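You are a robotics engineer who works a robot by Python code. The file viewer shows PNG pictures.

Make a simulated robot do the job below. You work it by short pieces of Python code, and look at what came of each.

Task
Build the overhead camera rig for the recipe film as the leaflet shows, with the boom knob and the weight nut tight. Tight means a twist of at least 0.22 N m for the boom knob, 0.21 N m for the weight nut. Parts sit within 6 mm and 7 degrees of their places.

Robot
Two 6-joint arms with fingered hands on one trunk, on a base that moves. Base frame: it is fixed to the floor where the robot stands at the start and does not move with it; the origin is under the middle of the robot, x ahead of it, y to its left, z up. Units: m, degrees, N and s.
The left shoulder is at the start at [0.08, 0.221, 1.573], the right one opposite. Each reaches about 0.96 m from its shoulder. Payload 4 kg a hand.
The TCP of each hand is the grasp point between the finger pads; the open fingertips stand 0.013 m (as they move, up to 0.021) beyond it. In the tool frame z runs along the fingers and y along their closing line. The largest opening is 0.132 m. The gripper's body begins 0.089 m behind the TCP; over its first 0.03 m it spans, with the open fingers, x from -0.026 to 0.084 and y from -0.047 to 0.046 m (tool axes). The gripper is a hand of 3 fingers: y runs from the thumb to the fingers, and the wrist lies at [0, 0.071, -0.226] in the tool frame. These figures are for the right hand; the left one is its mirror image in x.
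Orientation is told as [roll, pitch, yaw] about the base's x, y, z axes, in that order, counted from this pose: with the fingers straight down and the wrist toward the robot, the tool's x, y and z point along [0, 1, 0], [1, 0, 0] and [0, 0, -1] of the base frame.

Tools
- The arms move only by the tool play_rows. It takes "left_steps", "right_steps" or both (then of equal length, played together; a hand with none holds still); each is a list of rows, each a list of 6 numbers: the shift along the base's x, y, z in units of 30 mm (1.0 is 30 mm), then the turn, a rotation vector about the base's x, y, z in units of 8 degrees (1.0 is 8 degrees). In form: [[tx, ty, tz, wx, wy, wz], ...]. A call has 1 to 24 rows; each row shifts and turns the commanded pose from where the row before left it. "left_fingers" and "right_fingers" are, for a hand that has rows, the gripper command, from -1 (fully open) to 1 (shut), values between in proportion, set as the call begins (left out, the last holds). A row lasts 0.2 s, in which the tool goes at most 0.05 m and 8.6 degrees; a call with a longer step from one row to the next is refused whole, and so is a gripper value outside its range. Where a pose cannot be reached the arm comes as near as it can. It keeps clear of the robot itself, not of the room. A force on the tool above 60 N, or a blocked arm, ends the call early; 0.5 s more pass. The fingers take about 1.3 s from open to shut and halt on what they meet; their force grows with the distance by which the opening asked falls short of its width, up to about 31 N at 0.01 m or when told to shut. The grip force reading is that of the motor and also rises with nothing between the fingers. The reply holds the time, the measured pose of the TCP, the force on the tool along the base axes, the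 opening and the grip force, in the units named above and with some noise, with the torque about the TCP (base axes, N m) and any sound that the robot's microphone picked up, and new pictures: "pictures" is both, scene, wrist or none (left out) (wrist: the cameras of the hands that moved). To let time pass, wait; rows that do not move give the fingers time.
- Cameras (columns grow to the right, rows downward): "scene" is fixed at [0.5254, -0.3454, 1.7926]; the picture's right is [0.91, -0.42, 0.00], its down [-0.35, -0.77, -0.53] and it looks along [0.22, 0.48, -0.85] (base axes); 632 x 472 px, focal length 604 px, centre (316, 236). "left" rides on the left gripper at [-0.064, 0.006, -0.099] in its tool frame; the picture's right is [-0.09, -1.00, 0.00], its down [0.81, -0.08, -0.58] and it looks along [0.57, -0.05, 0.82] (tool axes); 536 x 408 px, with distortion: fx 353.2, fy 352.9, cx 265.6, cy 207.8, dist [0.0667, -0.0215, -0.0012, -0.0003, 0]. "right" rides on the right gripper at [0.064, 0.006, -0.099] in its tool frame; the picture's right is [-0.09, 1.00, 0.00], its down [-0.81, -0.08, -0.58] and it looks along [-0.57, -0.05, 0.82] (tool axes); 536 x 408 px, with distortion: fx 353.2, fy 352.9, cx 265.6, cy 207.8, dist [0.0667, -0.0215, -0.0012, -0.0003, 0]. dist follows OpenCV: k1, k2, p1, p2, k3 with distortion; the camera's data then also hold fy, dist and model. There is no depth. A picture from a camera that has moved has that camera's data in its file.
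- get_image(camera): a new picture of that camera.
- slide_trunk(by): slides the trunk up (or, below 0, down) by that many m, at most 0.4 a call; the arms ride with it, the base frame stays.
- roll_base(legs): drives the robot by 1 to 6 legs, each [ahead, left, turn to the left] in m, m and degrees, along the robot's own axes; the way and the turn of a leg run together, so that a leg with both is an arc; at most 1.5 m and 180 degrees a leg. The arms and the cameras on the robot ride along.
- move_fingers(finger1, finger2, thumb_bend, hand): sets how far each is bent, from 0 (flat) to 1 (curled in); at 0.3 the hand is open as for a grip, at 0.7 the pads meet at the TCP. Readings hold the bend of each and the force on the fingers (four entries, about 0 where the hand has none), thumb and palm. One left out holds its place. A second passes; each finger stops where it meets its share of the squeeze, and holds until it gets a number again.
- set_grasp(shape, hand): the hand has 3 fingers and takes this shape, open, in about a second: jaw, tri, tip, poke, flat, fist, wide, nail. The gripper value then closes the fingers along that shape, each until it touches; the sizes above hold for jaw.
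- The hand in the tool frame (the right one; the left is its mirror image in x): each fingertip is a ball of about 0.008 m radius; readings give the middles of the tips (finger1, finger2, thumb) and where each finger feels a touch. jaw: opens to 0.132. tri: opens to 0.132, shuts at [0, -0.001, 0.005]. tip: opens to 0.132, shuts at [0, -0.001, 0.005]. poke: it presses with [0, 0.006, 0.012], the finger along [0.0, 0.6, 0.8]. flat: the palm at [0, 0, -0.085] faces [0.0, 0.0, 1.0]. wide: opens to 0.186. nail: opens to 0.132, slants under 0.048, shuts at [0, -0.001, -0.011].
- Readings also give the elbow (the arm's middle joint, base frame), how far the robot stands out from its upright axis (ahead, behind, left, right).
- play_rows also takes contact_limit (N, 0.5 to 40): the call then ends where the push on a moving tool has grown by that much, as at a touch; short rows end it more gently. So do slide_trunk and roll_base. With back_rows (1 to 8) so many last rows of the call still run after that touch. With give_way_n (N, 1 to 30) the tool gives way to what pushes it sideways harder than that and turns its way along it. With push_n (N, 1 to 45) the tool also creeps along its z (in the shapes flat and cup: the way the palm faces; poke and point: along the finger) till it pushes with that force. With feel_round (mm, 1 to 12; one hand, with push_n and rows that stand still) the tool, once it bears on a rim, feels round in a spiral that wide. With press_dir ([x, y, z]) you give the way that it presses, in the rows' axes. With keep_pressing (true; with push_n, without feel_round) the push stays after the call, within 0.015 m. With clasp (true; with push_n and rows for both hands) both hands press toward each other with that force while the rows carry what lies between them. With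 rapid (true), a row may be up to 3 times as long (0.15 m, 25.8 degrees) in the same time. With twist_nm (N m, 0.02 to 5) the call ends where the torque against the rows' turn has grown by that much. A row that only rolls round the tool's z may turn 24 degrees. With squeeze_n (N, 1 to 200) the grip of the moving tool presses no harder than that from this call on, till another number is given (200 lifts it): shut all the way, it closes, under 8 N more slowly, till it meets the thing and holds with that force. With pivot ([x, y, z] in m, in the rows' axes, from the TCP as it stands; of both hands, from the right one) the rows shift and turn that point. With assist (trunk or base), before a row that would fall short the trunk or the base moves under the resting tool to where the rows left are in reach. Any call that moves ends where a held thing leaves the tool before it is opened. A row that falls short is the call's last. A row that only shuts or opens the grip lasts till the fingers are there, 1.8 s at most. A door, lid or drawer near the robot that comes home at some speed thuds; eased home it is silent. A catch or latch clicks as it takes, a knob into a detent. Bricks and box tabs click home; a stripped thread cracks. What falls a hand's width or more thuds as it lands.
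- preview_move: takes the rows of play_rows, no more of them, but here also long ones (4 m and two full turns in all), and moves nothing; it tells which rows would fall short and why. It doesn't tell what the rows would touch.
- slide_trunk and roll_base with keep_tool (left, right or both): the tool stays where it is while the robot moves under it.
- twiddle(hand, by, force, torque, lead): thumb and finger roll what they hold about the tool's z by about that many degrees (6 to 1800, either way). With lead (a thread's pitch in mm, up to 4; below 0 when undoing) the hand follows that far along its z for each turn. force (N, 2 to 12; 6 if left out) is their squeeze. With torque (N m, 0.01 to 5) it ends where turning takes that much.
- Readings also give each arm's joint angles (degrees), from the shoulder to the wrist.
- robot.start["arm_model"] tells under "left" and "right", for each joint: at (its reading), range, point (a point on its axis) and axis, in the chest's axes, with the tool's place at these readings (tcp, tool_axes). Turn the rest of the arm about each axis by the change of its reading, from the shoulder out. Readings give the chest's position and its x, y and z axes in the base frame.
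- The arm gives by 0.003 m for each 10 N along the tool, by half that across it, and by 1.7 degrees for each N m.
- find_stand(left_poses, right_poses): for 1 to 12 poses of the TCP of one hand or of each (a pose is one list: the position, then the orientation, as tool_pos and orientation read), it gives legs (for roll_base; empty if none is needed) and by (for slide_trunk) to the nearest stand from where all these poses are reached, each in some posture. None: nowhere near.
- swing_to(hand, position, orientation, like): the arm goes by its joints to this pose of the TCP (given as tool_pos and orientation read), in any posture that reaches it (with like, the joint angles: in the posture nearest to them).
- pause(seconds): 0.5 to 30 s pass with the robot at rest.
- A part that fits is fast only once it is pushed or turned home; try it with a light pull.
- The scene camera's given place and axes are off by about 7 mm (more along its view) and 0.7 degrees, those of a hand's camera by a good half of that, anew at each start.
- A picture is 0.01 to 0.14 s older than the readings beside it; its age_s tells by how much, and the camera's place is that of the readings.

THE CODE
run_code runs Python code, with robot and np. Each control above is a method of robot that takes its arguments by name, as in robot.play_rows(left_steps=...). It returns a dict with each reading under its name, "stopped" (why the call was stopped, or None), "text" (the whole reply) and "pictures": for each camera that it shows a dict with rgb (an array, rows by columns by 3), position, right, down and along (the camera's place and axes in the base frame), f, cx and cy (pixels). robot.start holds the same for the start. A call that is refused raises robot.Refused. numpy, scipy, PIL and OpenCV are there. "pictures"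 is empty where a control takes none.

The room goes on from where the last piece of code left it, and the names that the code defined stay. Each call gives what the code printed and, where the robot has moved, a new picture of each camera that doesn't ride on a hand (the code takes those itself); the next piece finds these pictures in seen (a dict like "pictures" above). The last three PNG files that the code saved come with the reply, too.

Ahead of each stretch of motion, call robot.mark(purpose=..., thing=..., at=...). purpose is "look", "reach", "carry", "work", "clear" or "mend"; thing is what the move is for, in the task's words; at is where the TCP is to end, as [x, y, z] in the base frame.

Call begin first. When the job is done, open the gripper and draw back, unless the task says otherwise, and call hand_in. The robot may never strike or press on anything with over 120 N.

Request:
begin()

```text
The code runs in /workdir/runs/start0.
t: 0.0
left_tool_pos: [0.4421, 0.5938, 0.9856]
left_orientation: [0.0, 0.1, -0.1]
left_force: [-0.7, 0.5, -0.2]
left_ft_torque: [0.01, 0.04, 0.0]
left_grip_width: 0.1317
left_grip_force: 0.2
left_shape: jaw
left_bend: [0.3, 0.3, 0.3]
left_finger forces: [0.0, 0.0, 0.0, 0.0, 0.0, 0.1]
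left_fingertips: [[-0.0122, 0.0736, 0.0062], [0.0122, 0.0738, 0.0051], [-0.0007, -0.0753, 0.0037]]
left_joint angles: [40.9, 31.7, 0.0, 54.3, -27.8, -115.4, -46.4]
left_elbow: [0.2509, 0.3703, 1.2764]
right_tool_pos: [0.623, -0.2725, 0.9864]
right_orientation: [0.0, 0.1, 0.0]
right_force: [1.1, 0.8, -0.6]
right_ft_torque: [0.01, -0.01, -0.03]
right_grip_width: 0.1317
right_grip_force: 0.1
right_shape: jaw
right_bend: [0.3, 0.3, 0.3]
right_finger forces: [0.0, 0.0, 0.0, 0.1, 0.0, 0.1]
right_fingertips: [[0.0114, 0.0744, 0.0048], [-0.0115, 0.0729, 0.0046], [-0.0002, -0.0756, 0.004]]
right_joint angles: [4.9, 44.5, 0.0, 31.6, -3.5, -115.9, -5.3]
right_elbow: [0.3704, -0.2463, 1.3325]
trunk travel left (down, up): [-0.826, 0.014]
robot x, y, heading: [0.0027, 0.0014, 0.2]
stands out: [0.752, 0.29, 0.65, 0.315]
chest position: [0.0053, 0.0013, 1.5723]
chest axes: [[1.0, 0.0, -0.0032], [0.0, 1.0, -0.0008], [0.0032, 0.0008, 1.0]]
at 0 s; pictures: scene
```

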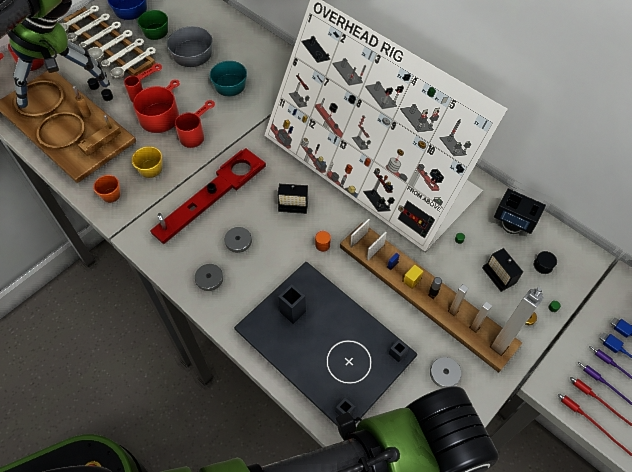

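```python
from PIL import Image
import cv2, os
print(robot.start.keys())
print(robot.start['arm_model'])
def save(p,name,scale=1,box=None):
    im=Image.fromarray(np.asarray(p['rgb']).astype(np.uint8))
    if box: im=im.crop(box)
    if scale!=1: im=im.resize((int(im.width*scale),int(im.height*scale)),Image.LANCZOS)
    im.save(name)
r=robot.get_image(camera='scene'); print(r.keys()); print(r['text'])
S0=r['pictures']['scene']
print({k:v for k,v in S0.items() if k!='rgb'})
L0=robot.get_image(camera='left')['pictures']['left']
R0=robot.get_image(camera='right')['pictures']['right']
print({k:v for k,v in R0.items() if k!='rgb'})
save(S0,'s.png',4,(255,0,520,260)); save(L0,'l.png',1.5); save(R0,'r.png',1.5)
```

```text
dict_keys(['stopped', 'text', 't', 'left_tool_pos', 'left_orientation', 'left_force', 'left_ft_torque', 'left_grip_width', 'left_grip_force', 'left_shape', 'left_bend', 'left_finger forces', 'left_fingertips', 'left_joint angles', 'left_elbow', 'right_tool_pos', 'right_orientation', 'right_force', 'right_ft_torque', 'right_grip_width', 'right_grip_force', 'right_shape', 'right_bend', 'right_finger forces', 'right_fingertips', 'right_joint angles', 'right_elbow', 'trunk travel left (down, up)', 'robot x, y, heading', 'stands out', 'chest position', 'chest axes', 'pictures', 'arm_model'])
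{'left': {'at': [40.89, 31.71, 0.0, 54.34, -27.79, -115.41, -46.42], 'range': [[-107.0, 107.0], [-66.0, 124.0], [0.0, 0.0], [2.0, 147.0], [-164.0, 164.0], [-115.0, 115.0], [-172.0, 172.0]], 'point': [[0.0746, 0.2194, 0.1042], [0.075, 0.2195, 0.0006], [0.12, 0.2583, -0.095], [0.2493, 0.3699, -0.2978], [0.33, 0.4397, -0.3429], [0.5055, 0.5916, -0.3582], [0.4608, 0.5918, -0.4121]], 'axis': [[-0.0032, -0.0008, 1.0], [0.6547, -0.7559, 0.0015], [0.0, 0.0, 0.0], [0.6547, -0.7559, 0.0015], [-0.7543, -0.6532, 0.0658], [0.5564, -0.6893, -0.464], [0.6384, -0.0028, 0.7697]], 'slides': [False, False, False, False, False, False, False], 'tcp': [0.436, 0.5923, -0.5842], 'tool_axes': [[0.0016, 1.0, 0.0022], [1.0, -0.0017, 0.0057], [0.0057, 0.0022, -1.0]]}, 'right': {'at': [4.93, 44.53, 0.0, 31.61, -3.51, -115.89, -5.32], 'range': [[-107.0, 107.0], [-66.0, 124.0], [0.0, 0.0], [2.0, 147.0], [-164.0, 164.0], [-115.0, 115.0], [-172.0, 172.0]], 'point': [[0.0746, -0.2223, 0.1038], [0.075, -0.2222, 0.0002], [0.1538, -0.2289, -0.0798], [0.3647, -0.2469, -0.2396], [0.4617, -0.2552, -0.3023], [0.6869, -0.2745, -0.3573], [0.6421, -0.2745, -0.4112]], 'axis': [[0.0032, 0.0008, -1.0], [-0.0859, -0.9963, -0.0011], [0.0, 0.0, 0.0], [-0.0859, -0.9963, -0.0011], [0.9681, -0.0832, -0.2364], [-0.0713, -0.9957, 0.0584], [-0.6389, 0.0006, -0.7693]], 'slides': [False, False, False, False, False, False, False], 'tcp': [0.6173, -0.2743, -0.5833], 'tool_axes': [[0.0, 1.0, 0.0008], [1.0, 0.0, 0.0051], [0.0051, 0.0008, -1.0]]}}
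dict_keys(['stopped', 'text', 'taken', 'pictures'])
taken
{'position': array([ 0.5254, -0.3454,  1.7926]), 'right': array([ 0.9089, -0.4171,  0.    ]), 'down': array([-0.3532, -0.7697, -0.5318]), 'along': array([ 0.2218,  0.4833, -0.8469]), 'f': 604.4, 'cx': 316.0, 'cy': 236.0, 'age_s': 0.123}
{'position': array([ 0.6291, -0.2097,  1.0851]), 'right': array([ 9.956e-01, -9.330e-02, -1.000e-04]), 'down': array([-0.0762, -0.8138,  0.5762]), 'along': array([-0.0539, -0.5737, -0.8173]), 'f': 353.2, 'cx': 265.6, 'cy': 207.8, 'fy': 352.9, 'dist': array([ 0.0667, -0.0215, -0.0012, -0.0003,  0.    ]), 'model': 'radial', 'age_s': 0.03}
at 0 s; pictures: s.png, l.png, r.png
```

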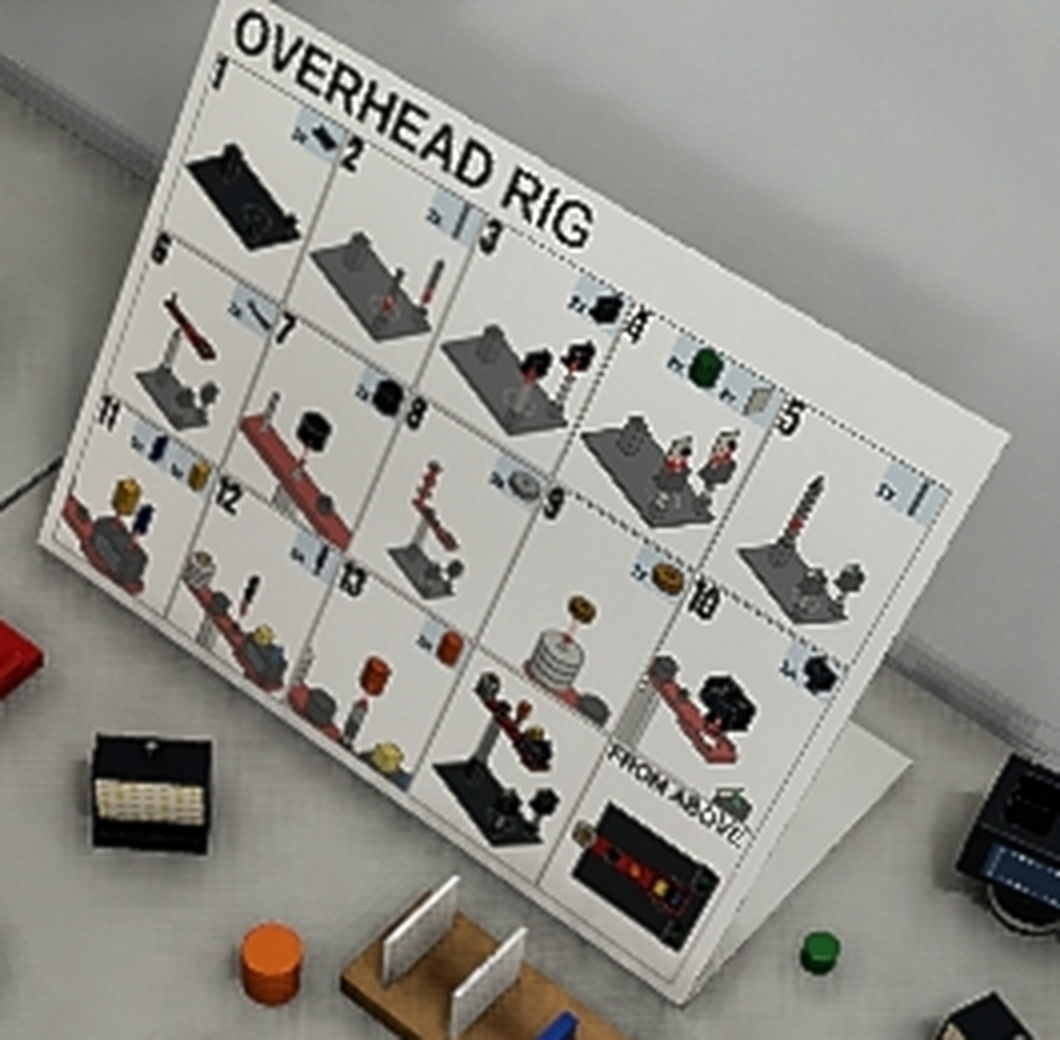

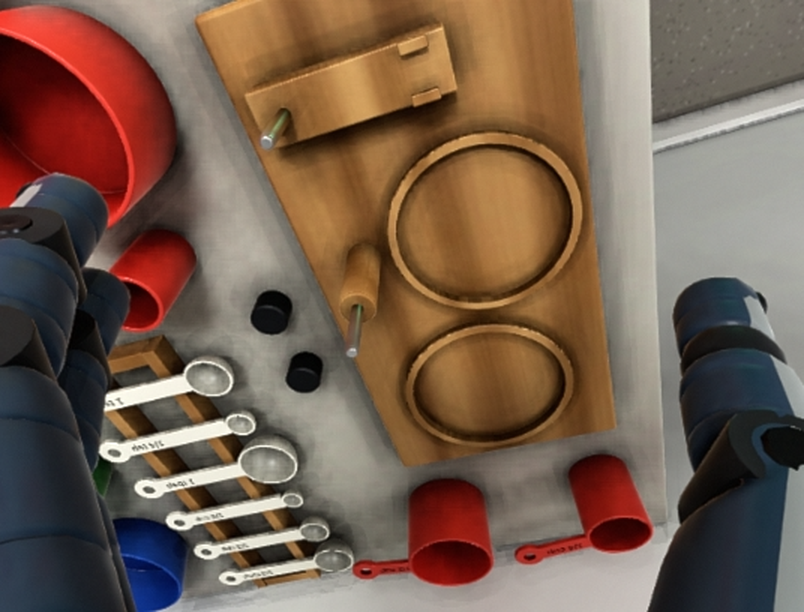

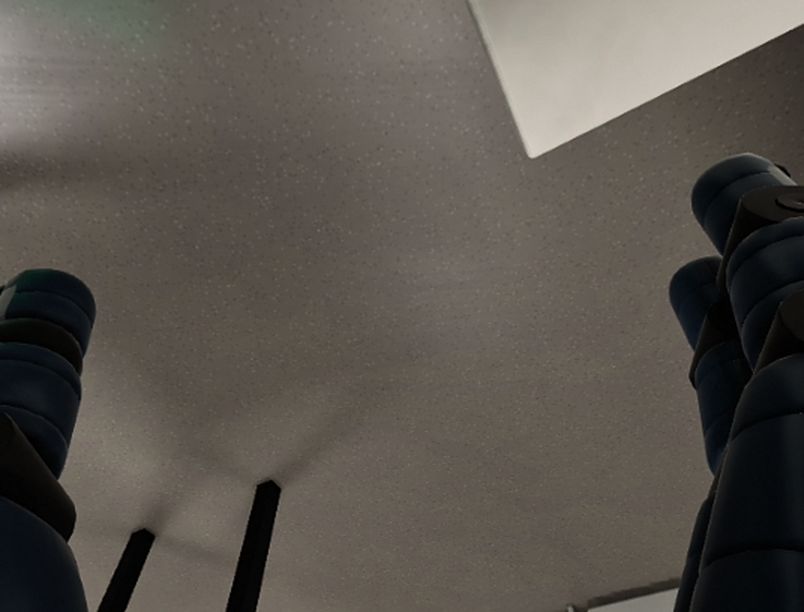

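```python
def avg(cam,n=8):
    ps=[robot.get_image(camera=cam)['pictures'][cam] for _ in range(n)]
    p=dict(ps[-1]); p['rgb']=np.mean([np.asarray(q['rgb']).astype(float) for q in ps],0)
    return p
S0=avg('scene',16)
def save(p,name,scale=1,box=None,gamma=1):
    a=np.clip(np.asarray(p['rgb'] if isinstance(p,dict) else p).astype(float),0,255)
    a=255*(a/255)**gamma
    im=Image.fromarray(a.round().astype(np.uint8))
    if box: im=im.crop(box)
    if scale!=1: im=im.resize((int(im.width*scale),int(im.height*scale)),Image.BICUBIC)
    im.save(name)
save(S0,'a.png',5,(330,170,590,400),0.8)
save(S0,'b.png',5,(135,135,345,310),0.8)
save(S0,'c.png',5,(220,245,480,450),0.7)
```

```text
at 0 s; pictures: a.png, b.png, c.png
```

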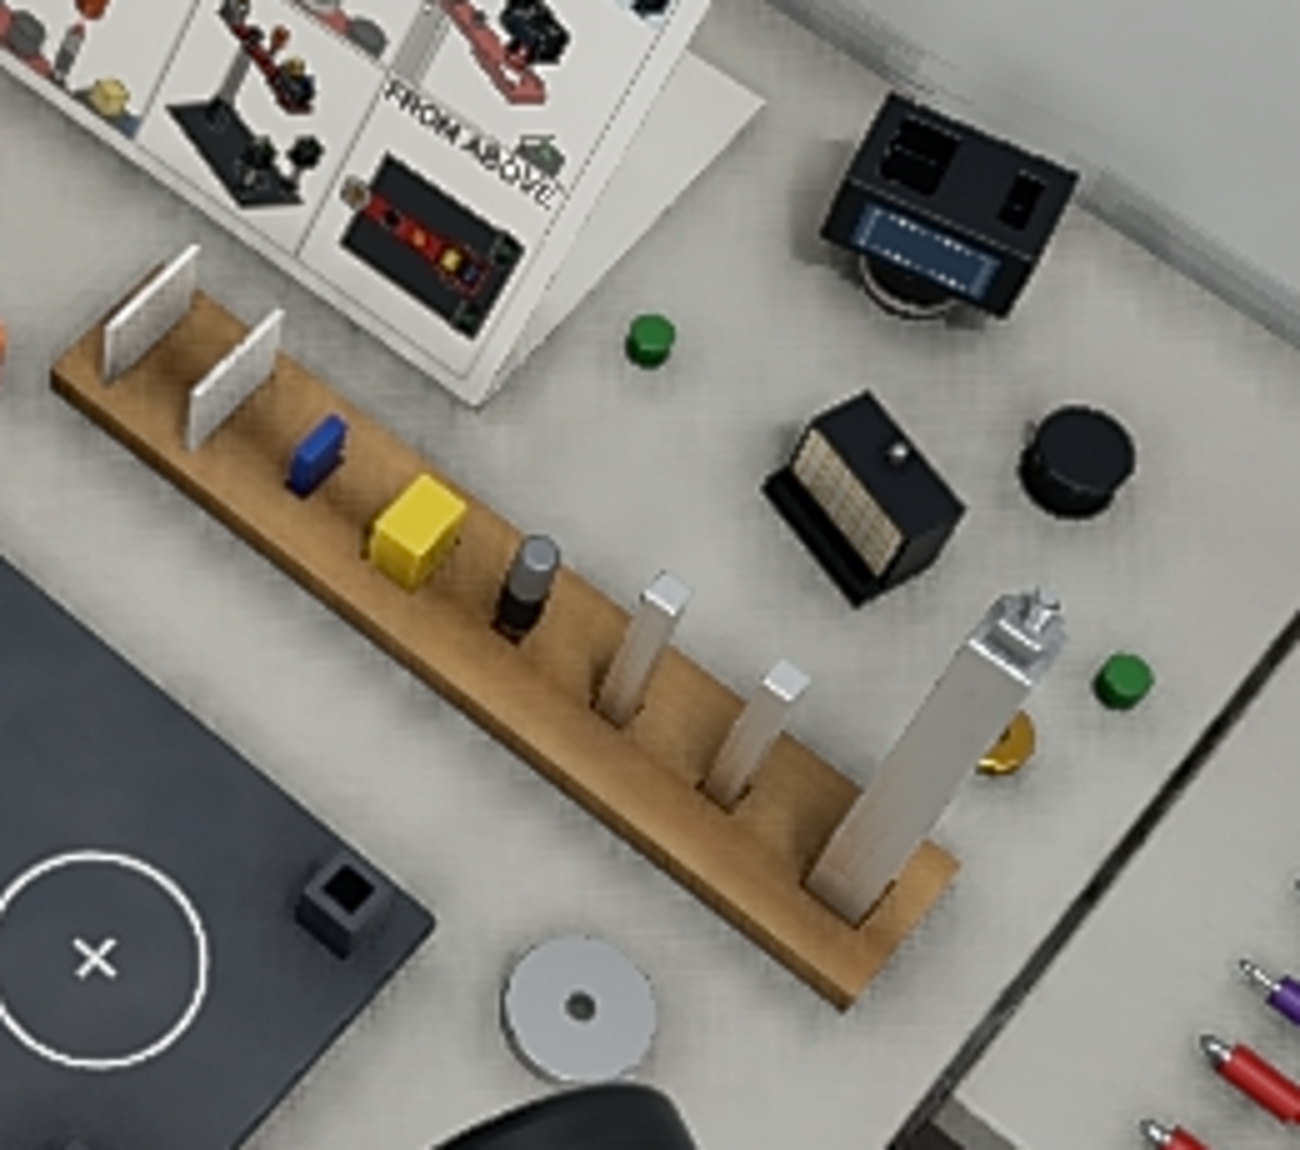

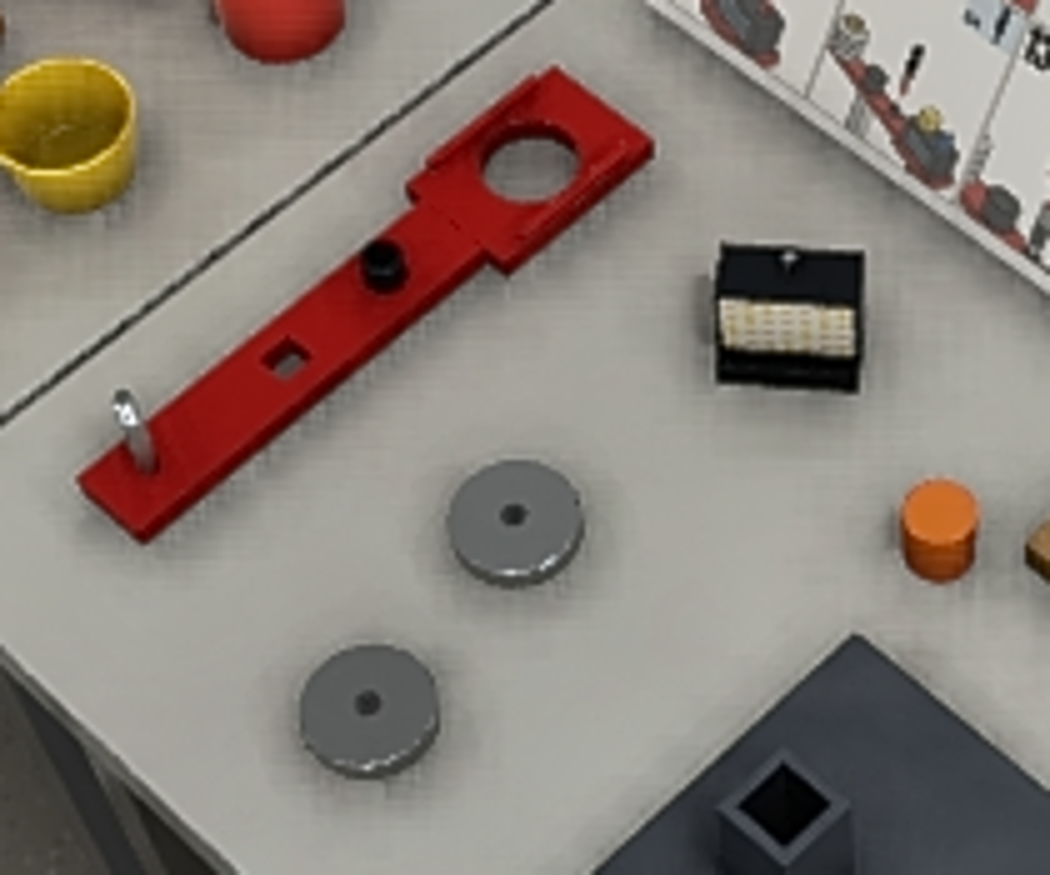

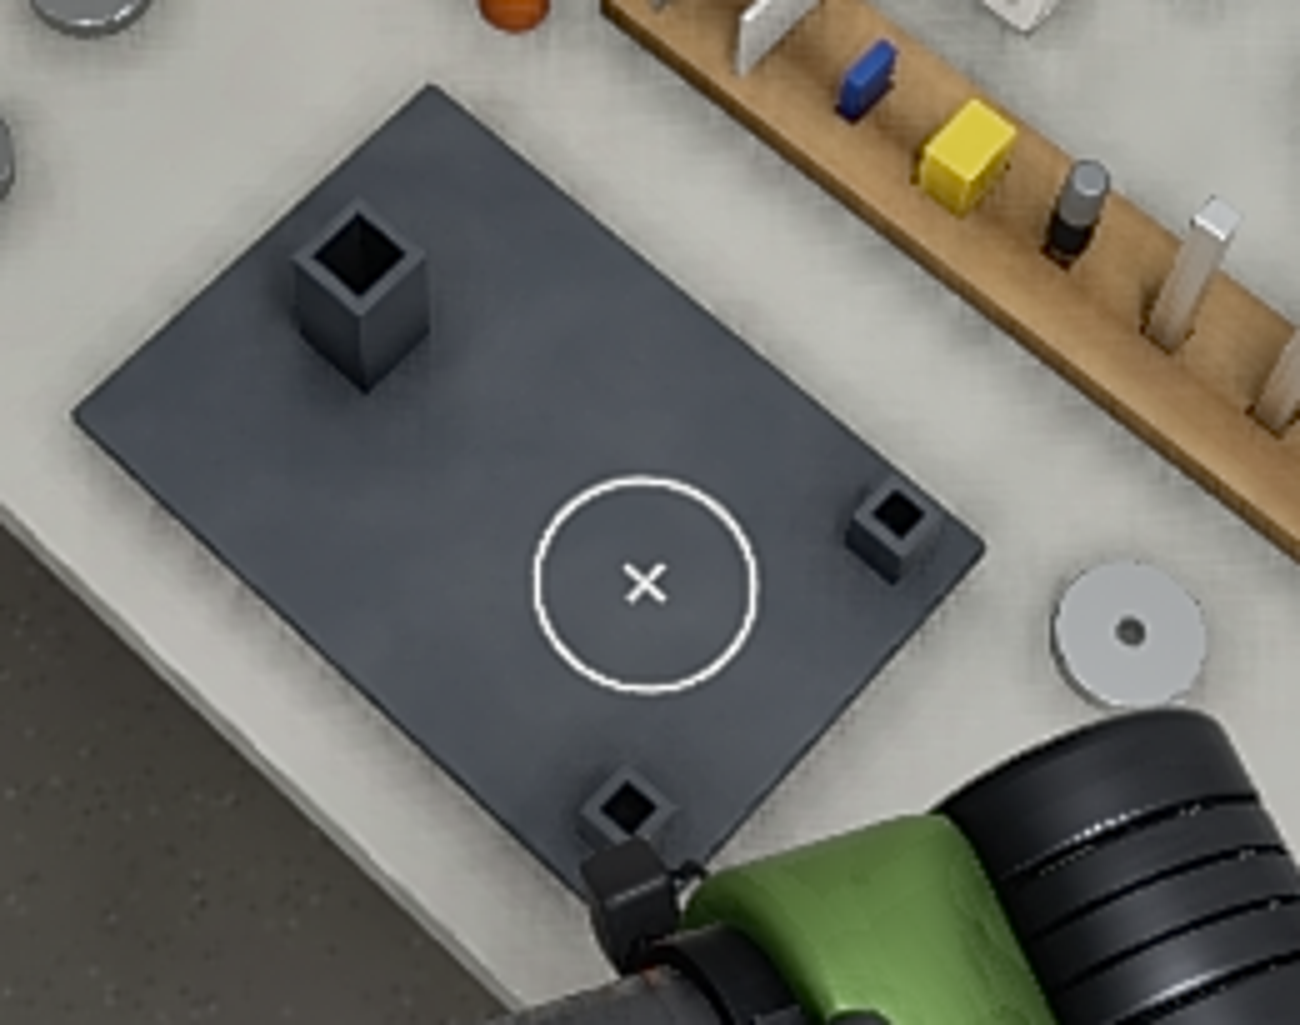

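```python
from scipy.spatial.transform import Rotation as Rot
from scipy.optimize import least_squares
def ray(p,u,v):
    if 'dist' in p:
        K=np.array([[p['f'],0,p['cx']],[0,p['fy'],p['cy']],[0,0,1]])
        x,y=cv2.undistortPoints(np.array([[[u,v]]],float),K,np.array(p['dist']))[0,0]
    else: x,y=(u-p['cx'])/p['f'],(v-p['cy'])/p['f']
    d=x*np.array(p['right'])+y*np.array(p['down'])+np.array(p['along'])
    return np.array(p['position']),d/np.linalg.norm(d)
def onz(p,u,v,z):
    o,d=ray(p,u,v); return o+d*(z-o[2])/d[2]
def proj(p,X):
    X=np.atleast_2d(np.array(X,float))-np.array(p['position'])
    c=np.stack([X@p['right'],X@p['down'],X@p['along']],1)
    x=c[:,0]/c[:,2]; y=c[:,1]/c[:,2]
    if 'dist' in p:
        k1,k2,p1,p2,k3=p['dist']; r2=x*x+y*y; f=1+k1*r2+k2*r2*r2+k3*r2**3
        x,y=x*f+2*p1*x*y+p2*(r2+2*x*x), y*f+p1*(r2+2*y*y)+2*p2*x*y
    return np.stack([x*p['f']+p['cx'],y*p.get('fy',p['f'])+p['cy']],1)
def tri(*obs):
    A=np.zeros((3,3)); b=np.zeros(3); rs=[]
    for p,u,v in obs:
        o,d=ray(p,u,v); M=np.eye(3)-np.outer(d,d); A+=M; b+=M@o; rs.append((o,M))
    X=np.linalg.solve(A,b)
    return X,[round(float(np.linalg.norm(M@(X-o)))*1000,1) for o,M in rs]
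np.set_printoptions(precision=4,suppress=True,linewidth=150)
src=np.float32([[311,-4],[507,109],[425,251],[265,135.5]])
dst=np.float32([[0,0],[1500,0],[1500,1100],[0,1100]])
H=cv2.getPerspectiveTransform(src,dst)
w=cv2.warpPerspective(S0['rgb'].astype(np.float32),H,(1500,1100),flags=cv2.INTER_CUBIC)
save(w,'a.png')
save(S0,'b.png',5,(0,0,220,220),0.8)
```

```text
at 0 s; pictures: a.png, b.png
```

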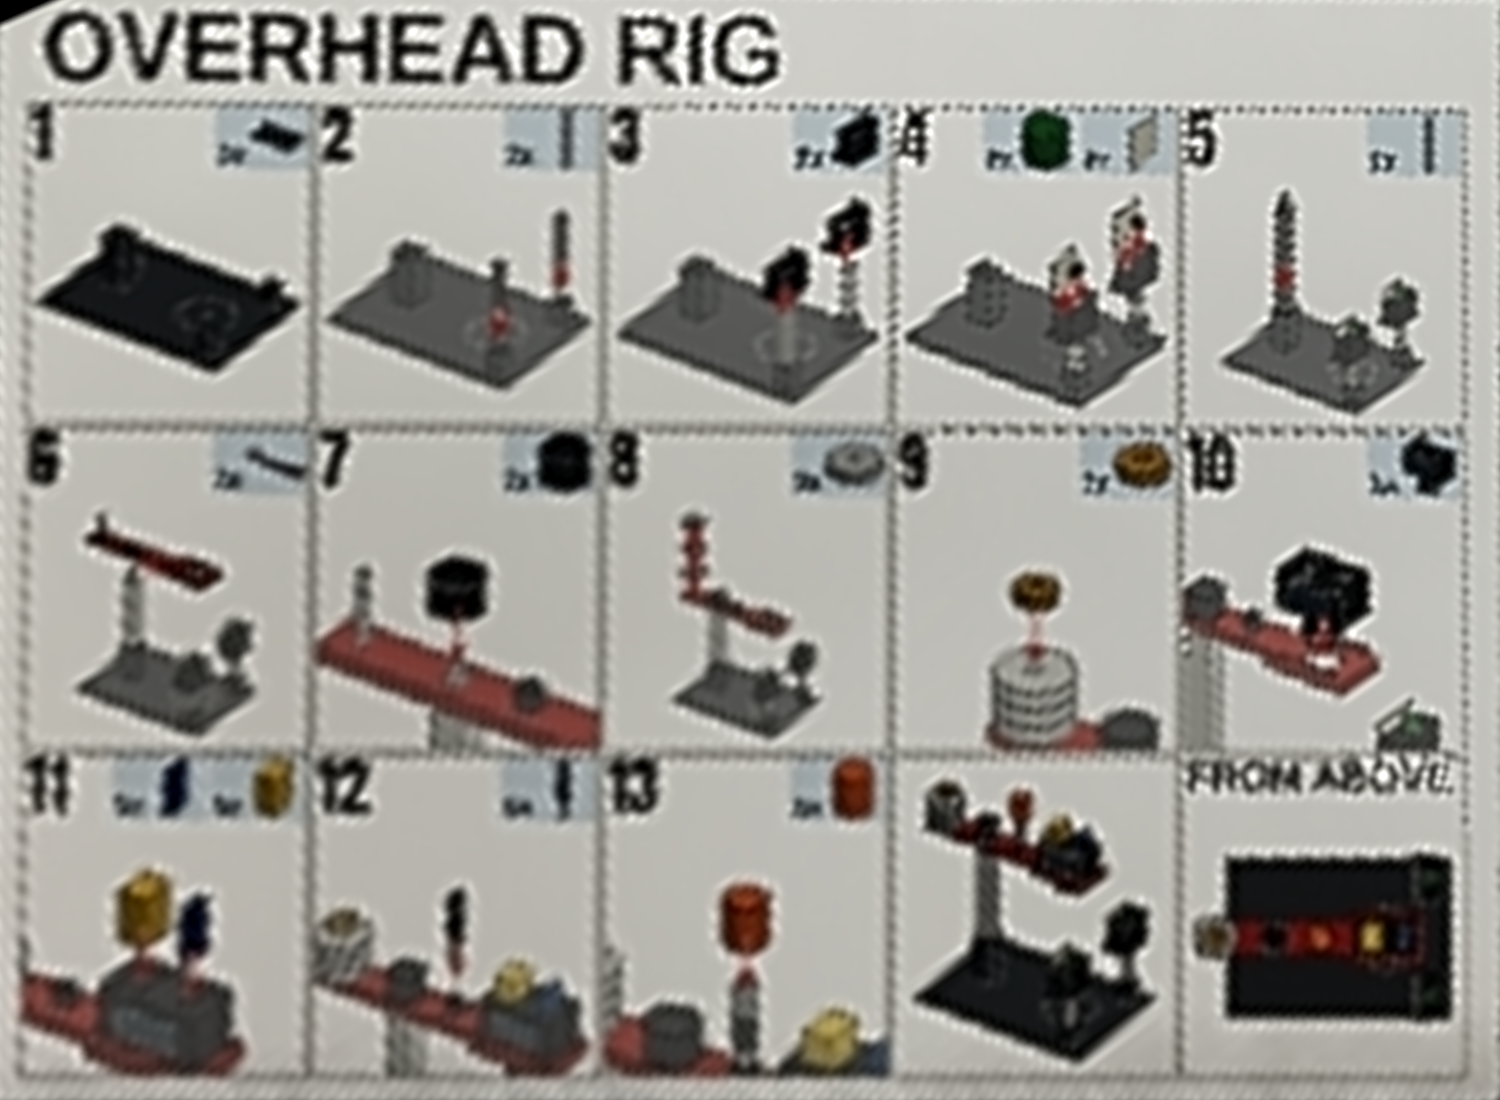

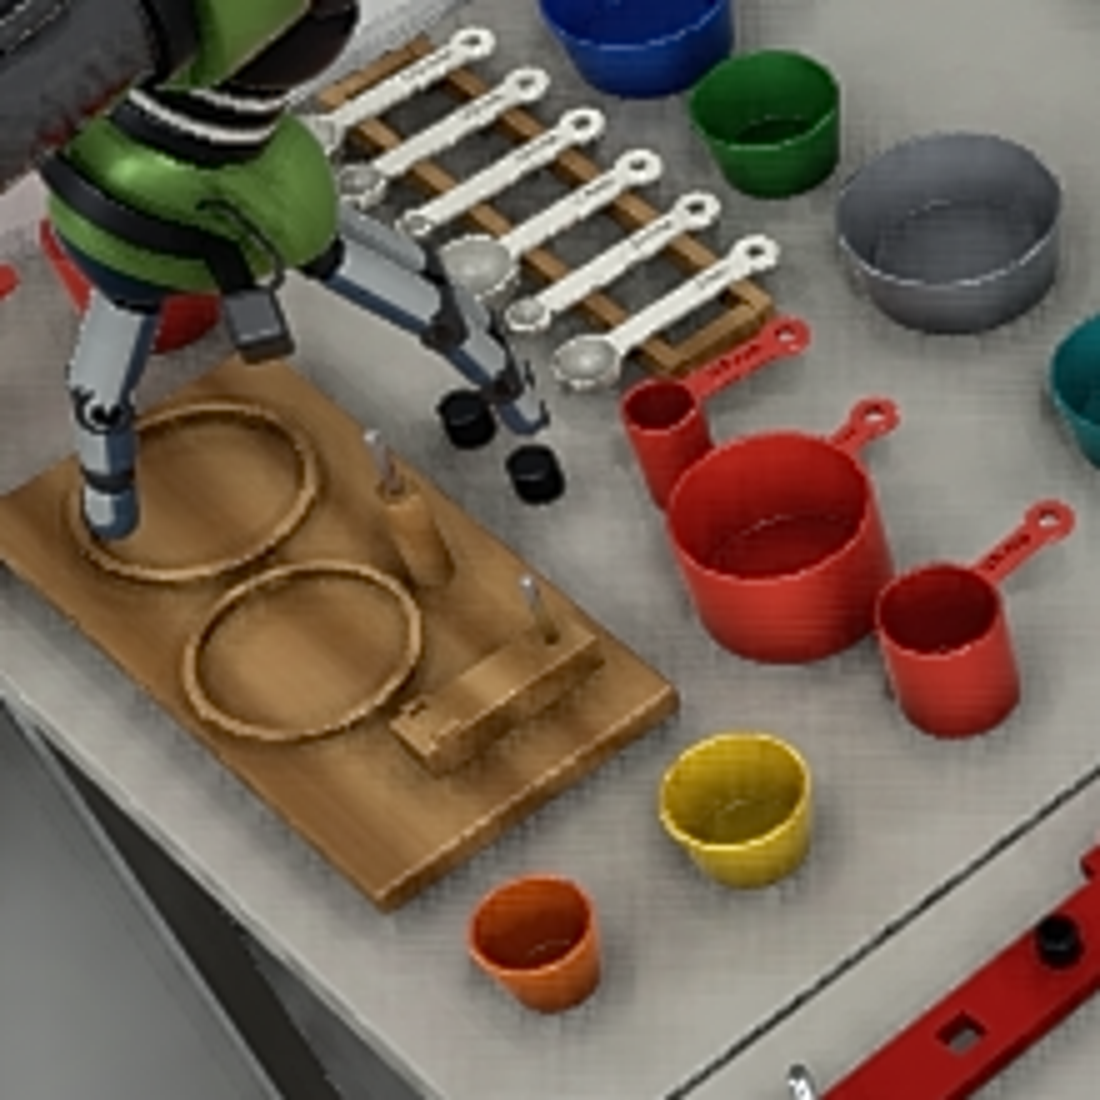

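```python
prs=[((372/5,436/5),(352/1.5,352/1.5)),((527/5,581/5),(268/1.5,141/1.5)),((535/5,466/5),(270/1.5,317/1.5)),((465/5,410/5),(303/1.5,377/1.5)),((672/5,687/5),(195/1.5,19/1.5)),((585/5,360/5),(208/1.5,378/1.5))]
for a,b in prs: print(tri((S0,a[0]-.5,a[1]-.5),(L0,b[0]-.5,b[1]-.5)))
for z in (0.72,0.74,0.76,0.78,0.8):
    print(z,'corner R',onz(R0,533/1.5,157/1.5,z), 'edge R',onz(R0,470/1.5,0,z),onz(R0,803/1.5,24/1.5,z))
    print('   scene', onz(S0,110,237,z),onz(S0,322,445,z),onz(S0,618,255,z),onz(S0,515,390,z))
```

```text
(array([0.4567, 0.646 , 0.9464]), [4.0, 4.0])
(array([0.4911, 0.5923, 0.9017]), [4.3, 4.3])
(array([0.5082, 0.7109, 0.847 ]), [6.6, 6.6])
(array([0.4893, 0.7496, 0.8528]), [6.8, 6.8])
(array([0.5285, 0.5666, 0.847 ]), [4.7, 4.7])
(array([0.5466, 0.7648, 0.8451]), [7.3, 7.3])
0.72 corner R [ 0.7102 -0.344   0.72  ] edge R [ 0.6678 -0.247   0.72  ] [ 0.8632 -0.2809  0.72  ]
   scene [0.4133 0.4443 0.72  ] [ 0.6385 -0.1238  0.72  ] [ 1.3511 -0.034   0.72  ] [ 0.996  -0.1818  0.72  ]
0.74 corner R [ 0.7058 -0.3366  0.74  ] edge R [ 0.6657 -0.245   0.74  ] [ 0.8504 -0.277   0.74  ]
   scene [0.4154 0.4296 0.74  ] [ 0.6364 -0.1279  0.74  ] [ 1.3357 -0.0399  0.74  ] [ 0.9873 -0.1848  0.74  ]
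0.76 corner R [ 0.7013 -0.3292  0.76  ] edge R [ 0.6635 -0.2429  0.76  ] [ 0.8375 -0.2731  0.76  ]
   scene [0.4175 0.4149 0.76  ] [ 0.6343 -0.132   0.76  ] [ 1.3203 -0.0457  0.76  ] [ 0.9785 -0.1879  0.76  ]
0.78 corner R [ 0.6969 -0.3219  0.78  ] edge R [ 0.6614 -0.2409  0.78  ] [ 0.8247 -0.2692  0.78  ]
   scene [0.4196 0.4001 0.78  ] [ 0.6322 -0.1362  0.78  ] [ 1.3049 -0.0515  0.78  ] [ 0.9697 -0.1909  0.78  ]
0.8 corner R [ 0.6925 -0.3145  0.8   ] edge R [ 0.6593 -0.2388  0.8   ] [ 0.8119 -0.2653  0.8   ]
   scene [0.4217 0.3854 0.8   ] [ 0.6301 -0.1403  0.8   ] [ 1.2895 -0.0573  0.8   ] [ 0.9609 -0.194   0.8   ]
at 0 s; pictures: none, as the robot has not moved
```

```python
from PIL import ImageDraw
def ortho(p,z,cx,cy,w,h,ang=0,ppm=1500,name=None,grid=0.05,gamma=0.8,ret=False):
    # picture up = direction ang (deg) ; centre (cx,cy)
    a=np.radians(ang); e1=np.array([np.cos(a),np.sin(a)]); e2=np.array([-np.sin(a),np.cos(a)])
    W,Hh=int(w*ppm),int(h*ppm)
    uu,vv=np.meshgrid(np.arange(W),np.arange(Hh))
    xy=np.array([cx,cy])+((Hh/2-vv)/ppm)[...,None]*e1+((W/2-uu)/ppm)[...,None]*e2
    X=np.concatenate([xy,np.full((Hh,W,1),z)],2).reshape(-1,3)
    q=proj(p,X).reshape(Hh,W,2).astype(np.float32)
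    im=cv2.remap(np.asarray(p['rgb']).astype(np.float32),q[...,0],q[...,1],cv2.INTER_CUBIC)
    im=255*(np.clip(im,0,255)/255)**gamma
    I=Image.fromarray(im.astype(np.uint8)); D=ImageDraw.Draw(I)
    def px(x,y):
        d=np.array([x-cx,y-cy]); return (W/2-d@e2*ppm,Hh/2-d@e1*ppm)
    if grid:
        R=max(w,h)
        for x in np.arange(round((cx-R)/grid),round((cx+R)/grid))*grid:
            for y in np.arange(round((cy-R)/grid),round((cy+R)/grid))*grid:
                u,v=px(x,y)
                if 0<=u<W and 0<=v<Hh:
                    D.line([u-4,v,u+4,v],fill=(0,255,255)); D.line([u,v-4,u,v+4],fill=(0,255,255))
                    if round(x/grid)%2==0 and round(y/grid)%2==0: D.text((u+3,v+2),f"{x:.3g},{y:.3g}",fill=(255,0,255))
    if name: I.save(name)
    if ret: return I
ortho(S0,0.83,0.83,0.15,0.9,0.75,21.6,1600,'a.png')
for n,(u,v) in dict(pl1=(306,262),pl2=(234.5,328),pl3=(417,354.5),X=(349,361.6)).items(): print(n,onz(S0,u-.5,v-.5,0.838))
```

```text
pl1 [0.7353 0.1576 0.838 ]
pl2 [0.5717 0.0904 0.838 ]
pl3 [ 0.8306 -0.0807  0.838 ]
X [ 0.7225 -0.0446  0.838 ]
at 0 s; pictures: a.png
```

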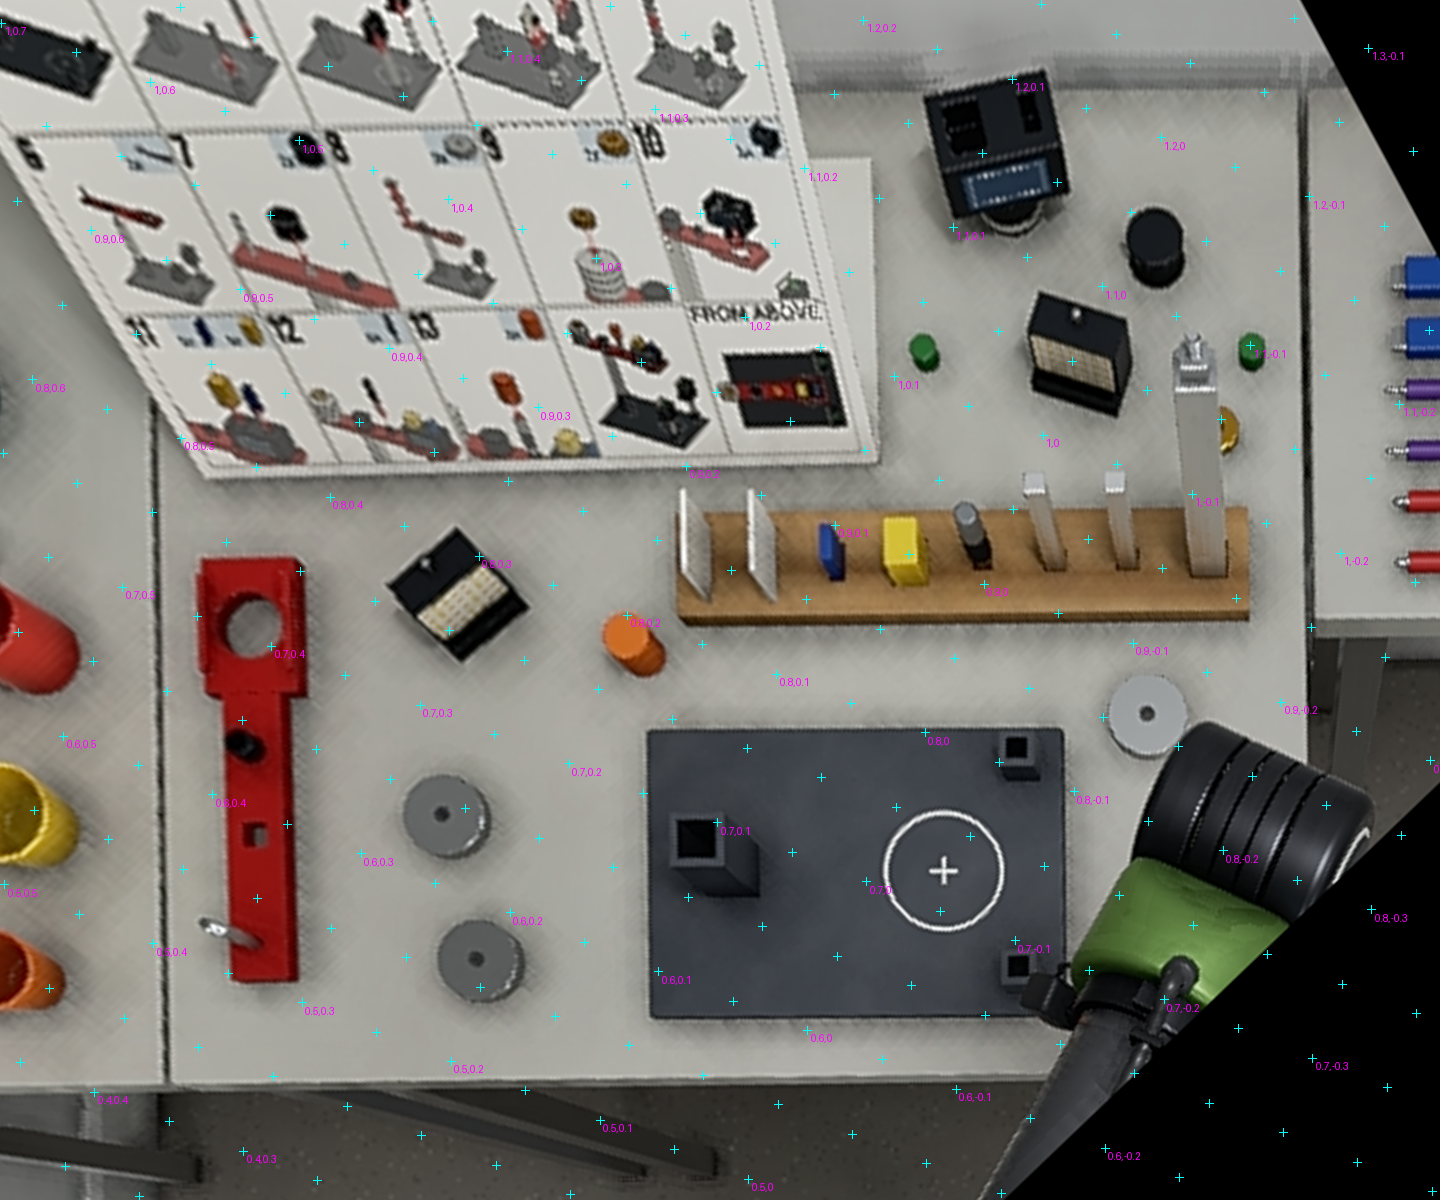

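```python
AM=robot.start['arm_model']
R_REF=np.array([[0,1,0],[1,0,0],[0,0,-1]],float).T
def Rof(o): return Rot.from_euler('xyz',o,degrees=True).as_matrix()@R_REF
def oof(R): return Rot.from_matrix(R@R_REF.T).as_euler('xyz',degrees=True)
def rv(ax,a):
    x,y,z=ax; c,s=np.cos(a),np.sin(a); C=1-c
    return np.array([[c+x*x*C,x*y*C-z*s,x*z*C+y*s],[y*x*C+z*s,c+y*y*C,y*z*C-x*s],[z*x*C-y*s,z*y*C+x*s,c+z*z*C]])
JI=[0,1,3,4,5,6]
MD={h:dict(at=np.array(AM[h]['at'])[JI],pt=np.array(AM[h]['point'])[JI],ax=np.array([np.array(AM[h]['axis'][i])/np.linalg.norm(AM[h]['axis'][i]) for i in JI]),rg=np.array(AM[h]['range'])[JI],tcp=np.array(AM[h]['tcp']),R=np.array(AM[h]['tool_axes']).T) for h in ('left','right')}
def fk(h,q,full=False):
    m=MD[h]; R=np.eye(3); t=np.zeros(3); P=[];A=[]
    for i in range(6):
        P.append(R@m['pt'][i]+t); A.append(R@m['ax'][i])
        Ri=rv(m['ax'][i],np.radians(q[i]-m['at'][i])); t=t+R@(m['pt'][i]-Ri@m['pt'][i]); R=R@Ri
    if full: return R@m['tcp']+t,R@m['R'],np.array(P),np.array(A)
    return R@m['tcp']+t,R@m['R']
def ik(h,p,R,q0,it=40):
    q=np.array(q0,float); m=MD[h]
    for k in range(it):
        pp,RR,P,A=fk(h,q,True)
        e=np.r_[p-pp,0.25*Rot.from_matrix(R@RR.T).as_rotvec()]
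        if np.linalg.norm(e)<1e-4: break
        J=np.r_[np.cross(A,pp-P).T,0.25*A.T]
        dq=np.degrees(J.T@np.linalg.solve(J@J.T+1e-4*np.eye(6),e))
        dq*=min(1,25/np.abs(dq).max()); q=np.clip(q+dq,m['rg'][:,0],m['rg'][:,1])
    return q,np.linalg.norm(e)
TH=22.0
def W(u,v,z):
    a=np.radians(TH); return np.array([u*np.cos(a)-v*np.sin(a),u*np.sin(a)+v*np.cos(a),z])
def T(p):
    a=np.radians(TH); return np.array([p[0]*np.cos(a)+p[1]*np.sin(a),-p[0]*np.sin(a)+p[1]*np.cos(a),p[2]])
def reach(h,uvz,yaw,su,sv,sz,hd=0,q0=None):
    Rb=rv([0,0,1],np.radians(hd))
    p=Rb.T@(np.array(uvz)-[su,sv,sz]); R=Rb.T@Rof([0,0,yaw])
    sg=1 if h=='right' else -1
    if q0 is None: q0=[0,40,50,-sg*0,-80,yaw*(1 if h=='right' else -1)]
    q,e=ik(h,p,R,q0); return q,e
for yaw in range(-180,181,30):
    print(yaw,*[ (lambda r:(np.round(r[0]).astype(int).tolist() if r[1]<1e-3 else None))(reach('right',[d,-0.22,z],yaw,0,0,1.5)) for d,z in [(0.4,0.9),(0.6,0.9),(0.4,1.15),(0.6,1.15)]])
for z in (0.1,0.2,0.3,0.4):print(z,[onz(S0,u,v,z) for u,v in [(0,434),(90,437),(130,465)]])
for n,(u,v,z) in dict(cam=(520,199,0.9),knob=(546,259,0.86),lampR=(506,264,0.88),g1=(460,237,0.845),g2=(555,305,0.845),nut=(531,318,0.84),wR=(446,371,0.845),w1=(238,238,0.845),w2=(208.5,276,0.845),cap=(323,238,0.86),lampL=(293,190,0.88),sockC=(291.6,296,0.90),sockF=(400,348,0.865),sockN=(345.6,406,0.865),boomhole=(192,207,0.84)).items(): print(n,T(onz(S0,u,v,z)))
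```

```text
-180 None None None None
-150 None None None None
-120 None None None None
-90 None None None None
-60 None [6, 31, 53, 33, -107, 57] None None
-30 None [3, 37, 42, 19, -115, 29] None None
0 None None None None
30 None None None None
60 None [-6, 31, 52, -33, -107, -57] None None
90 None None None None
120 None None None None
150 None None None None
180 None None None None
0.1 [array([-0.0864,  0.3992,  0.1   ]), array([0.136 , 0.2883, 0.1   ]), array([0.2159, 0.1713, 0.1   ])]
0.2 [array([-0.0503,  0.3552,  0.2   ]), array([0.159 , 0.2509, 0.2   ]), array([0.2341, 0.1408, 0.2   ])]
0.3 [array([-0.0141,  0.3112,  0.3   ]), array([0.182 , 0.2134, 0.3   ]), array([0.2524, 0.1102, 0.3   ])]
0.4 [array([0.022 , 0.2672, 0.4   ]), array([0.205, 0.176, 0.4  ]), array([0.2707, 0.0797, 0.4   ])]
cam [ 1.0769 -0.347   0.9   ]
knob [ 1.0294 -0.4459  0.86  ]
lampR [ 0.9588 -0.4024  0.88  ]
g1 [ 0.9717 -0.3038  0.845 ]
g2 [ 0.9715 -0.5055  0.845 ]
nut [ 0.9251 -0.4886  0.84  ]
wR [ 0.7471 -0.4398  0.845 ]
w1 [ 0.6883 -0.0068  0.845 ]
w2 [ 0.5982 -0.0273  0.845 ]
cap [ 0.7892 -0.1273  0.86  ]
lampL [ 0.8188 -0.0226  0.88  ]
sockC [ 0.6533 -0.1831  0.9   ]
sockF [ 0.7188 -0.3638  0.865 ]
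sockN [ 0.5878 -0.3626  0.865 ]
boomhole [0.6772 0.1116 0.84  ]
at 0 s; pictures: none, as the robot has not moved
```

```python
def reach(h,uvz,yaw,su,sv,sz,hd=0,q0=None,rp=(0,0)):
    Rb=rv([0,0,1],np.radians(hd))
    p=Rb.T@(np.array(uvz)-[su,sv,sz]); R=Rb.T@Rof([rp[0],rp[1],yaw])
    sg=-1 if h=='right' else 1
    y=yaw-hd
    if q0 is None: q0=[0,30,60,sg*35*np.sin(np.radians(y)),-80,sg*y*0.9]
    q,e=ik(h,p,R,q0,60); return q,e
for h in ('right','left'):
  print(h)
  for yaw in range(-180,181,30):
    print(yaw,*[ (lambda r:(np.round(r[0]).astype(int).tolist() if r[1]<1e-3 else None))(reach(h,[d,-0.22 if h=='right' else 0.22,z],yaw,0,0,sz)) for d,z,sz in [(0.35,0.9,1.5),(0.55,0.9,1.5),(0.35,1.15,1.58),(0.55,1.15,1.58),(0.72,0.87,1.35)]])
```

```text
right
-180 None None None None None
-150 [9, -26, 119, 27, -63, 135] [5, 5, 91, 24, -63, 141] [9, -19, 144, 24, -91, 149] [5, 11, 112, 21, -89, 152] [3, 34, 68, 22, -69, 145]
-120 [14, -21, 115, 38, -83, 105] [8, 9, 85, 37, -79, 110] [14, -14, 140, 40, -108, 125] [8, 15, 107, 37, -101, 127] [6, 39, 58, 36, -81, 114]
-90 [14, -15, 111, 40, -104, 83] [8, 15, 77, 40, -97, 85] None None [6, 48, 42, 40, -94, 86]
-60 None [7, 21, 68, 34, -112, 60] None None None
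-30 None None None None None
0 None None None None None
30 None None None None None
60 None [-7, 21, 68, -34, -113, -60] None None None
90 [-15, -15, 111, -40, -104, -82] [-9, 15, 77, -40, -97, -85] None None [-6, 49, 42, -40, -94, -85]
120 [-15, -21, 115, -39, -84, -105] [-8, 9, 85, -37, -80, -110] [-15, -14, 139, -41, -108, -124] [-8, 15, 107, -38, -102, -126] [-6, 40, 58, -36, -81, -114]
150 [-10, -26, 118, -28, -63, -134] [-5, 5, 90, -24, -63, -140] [-10, -19, 143, -24, -92, -148] [-5, 11, 112, -22, -89, -151] [-4, 34, 68, -23, -69, -144]
180 None None None None None
left
-180 None None None None None
-150 [-9, -26, 118, -27, -63, -135] [-5, 5, 90, -24, -63, -140] [-9, -19, 144, -24, -91, -148] [-5, 11, 112, -21, -89, -151] [-3, 34, 68, -22, -69, -145]
-120 [-14, -21, 115, -38, -84, -105] [-8, 9, 85, -37, -80, -110] [-14, -14, 139, -40, -108, -125] [-8, 15, 107, -37, -101, -126] [-6, 39, 58, -36, -81, -114]
-90 [-14, -15, 111, -40, -104, -83] [-8, 15, 77, -40, -97, -85] None None [-6, 48, 42, -40, -94, -85]
-60 None [-7, 21, 68, -34, -112, -60] None None None
-30 None None None None None
0 None None None None None
30 None None None None None
60 None [7, 21, 68, 34, -112, 60] None None None
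90 [15, -15, 111, 40, -104, 83] [9, 15, 77, 40, -97, 85] None None [6, 48, 42, 40, -94, 85]
120 [14, -21, 115, 39, -84, 105] [8, 9, 85, 37, -80, 110] [14, -14, 139, 41, -108, 125] [8, 15, 107, 37, -101, 126] [6, 40, 58, 36, -81, 114]
150 [10, -26, 118, 27, -63, 134] [5, 5, 90, 24, -63, 140] [10, -19, 143, 24, -91, 148] [5, 11, 112, 22, -89, 151] [4, 34, 68, 22, -69, 145]
180 None None None None None
at 0 s; pictures: none, as the robot has not moved
```

```python
def height(p,base,top,zb):
    B=onz(p,base[0],base[1],zb); o,d=ray(p,*top)
    t=((B-o)[:2]@d[:2])/(d[:2]@d[:2]); X=o+t*d
    return T(B),round(X[2],4),round(np.linalg.norm((X-B)[:2])*1000,1)
A=lambda x,y:(330+x/5-.5,170+y/5-.5)
B=lambda x,y:(135+x/5-.5,135+y/5-.5)
C=lambda x,y:(220+x/5-.5,245+y/5-.5)
print('rack corner',height(S0,A(52,388),A(52,372),0.83),height(S0,A(845,1012),A(850,997),0.83))
zr=0.848
print('postA',height(S0,A(617,706),A(665,592),zr))
print('postB',height(S0,A(724,786),A(786,680),zr))
print('col',height(S0,A(851,884),A(1042,597),zr), height(S0,A(856,922),A(1028,684),zr))
print('mic',height(S0,A(516,622),A(540,552),zr))
print('bat',height(S0,A(412,590),A(420,556),zr))
print('card',height(S0,A(303,495),A(305,468),zr))
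print('dif',height(S0,A(191,447),A(194,408),zr))
print('sockC',height(S0,C(366,392),C(361,315),0.838))
print('sockF',height(S0,C(892,583),C(897,553),0.838))
print('lampR',height(S0,A(938,556),A(965,508),0.83))
print('pin',height(S0,B(146,464),B(123,398),0.84))
print('legs',T(onz(S0,206,381,0)),T(onz(S0,186,365,0)),T(onz(S0,88,262,0)))
print(T(onz(R0,143/1.5,535/1.5,0.8)),T(onz(R0,268/1.5,485/1.5,0)))
save(S0,'a.png',3,(0,230,632,472),0.55)
```

```text
rack corner (array([ 0.8101, -0.1512,  0.83  ]), np.float64(0.8414), np.float64(0.4)) (array([ 0.8114, -0.5024,  0.83  ]), np.float64(0.8415), np.float64(1.5))
postA (array([ 0.8402, -0.3841,  0.848 ]), np.float64(0.9322), np.float64(0.9))
postB (array([ 0.841 , -0.4281,  0.848 ]), np.float64(0.9315), np.float64(1.0))
col (array([ 0.841 , -0.4791,  0.848 ]), np.float64(1.0544), np.float64(1.0)) (array([ 0.8311, -0.4879,  0.848 ]), np.float64(1.0298), np.float64(0.8))
mic (array([ 0.842 , -0.3394,  0.848 ]), np.float64(0.8995), np.float64(0.4))
bat (array([ 0.8269, -0.3052,  0.848 ]), np.float64(0.873), np.float64(0.6))
card (array([ 0.83  , -0.2532,  0.848 ]), np.float64(0.867), np.float64(1.3))
dif (array([ 0.8176, -0.2112,  0.848 ]), np.float64(0.8753), np.float64(0.9))
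sockC (array([ 0.6386, -0.1971,  0.838 ]), np.float64(0.899), np.float64(0.4))
sockF (array([ 0.7091, -0.3713,  0.838 ]), np.float64(0.8638), np.float64(1.4))
lampR (array([ 0.9764, -0.4301,  0.83  ]), np.float64(0.8652), np.float64(0.5))
pin (array([0.6104, 0.1147, 0.84  ]), np.float64(0.8835), np.float64(1.0))
legs [0.5675 0.1413 0.    ] [0.5586 0.2246 0.    ] [0.5664 0.7491 0.    ]
[ 0.0919 -0.723   0.8   ] [-0.5335 -1.5237  0.    ]
at 0 s; pictures: a.png
```

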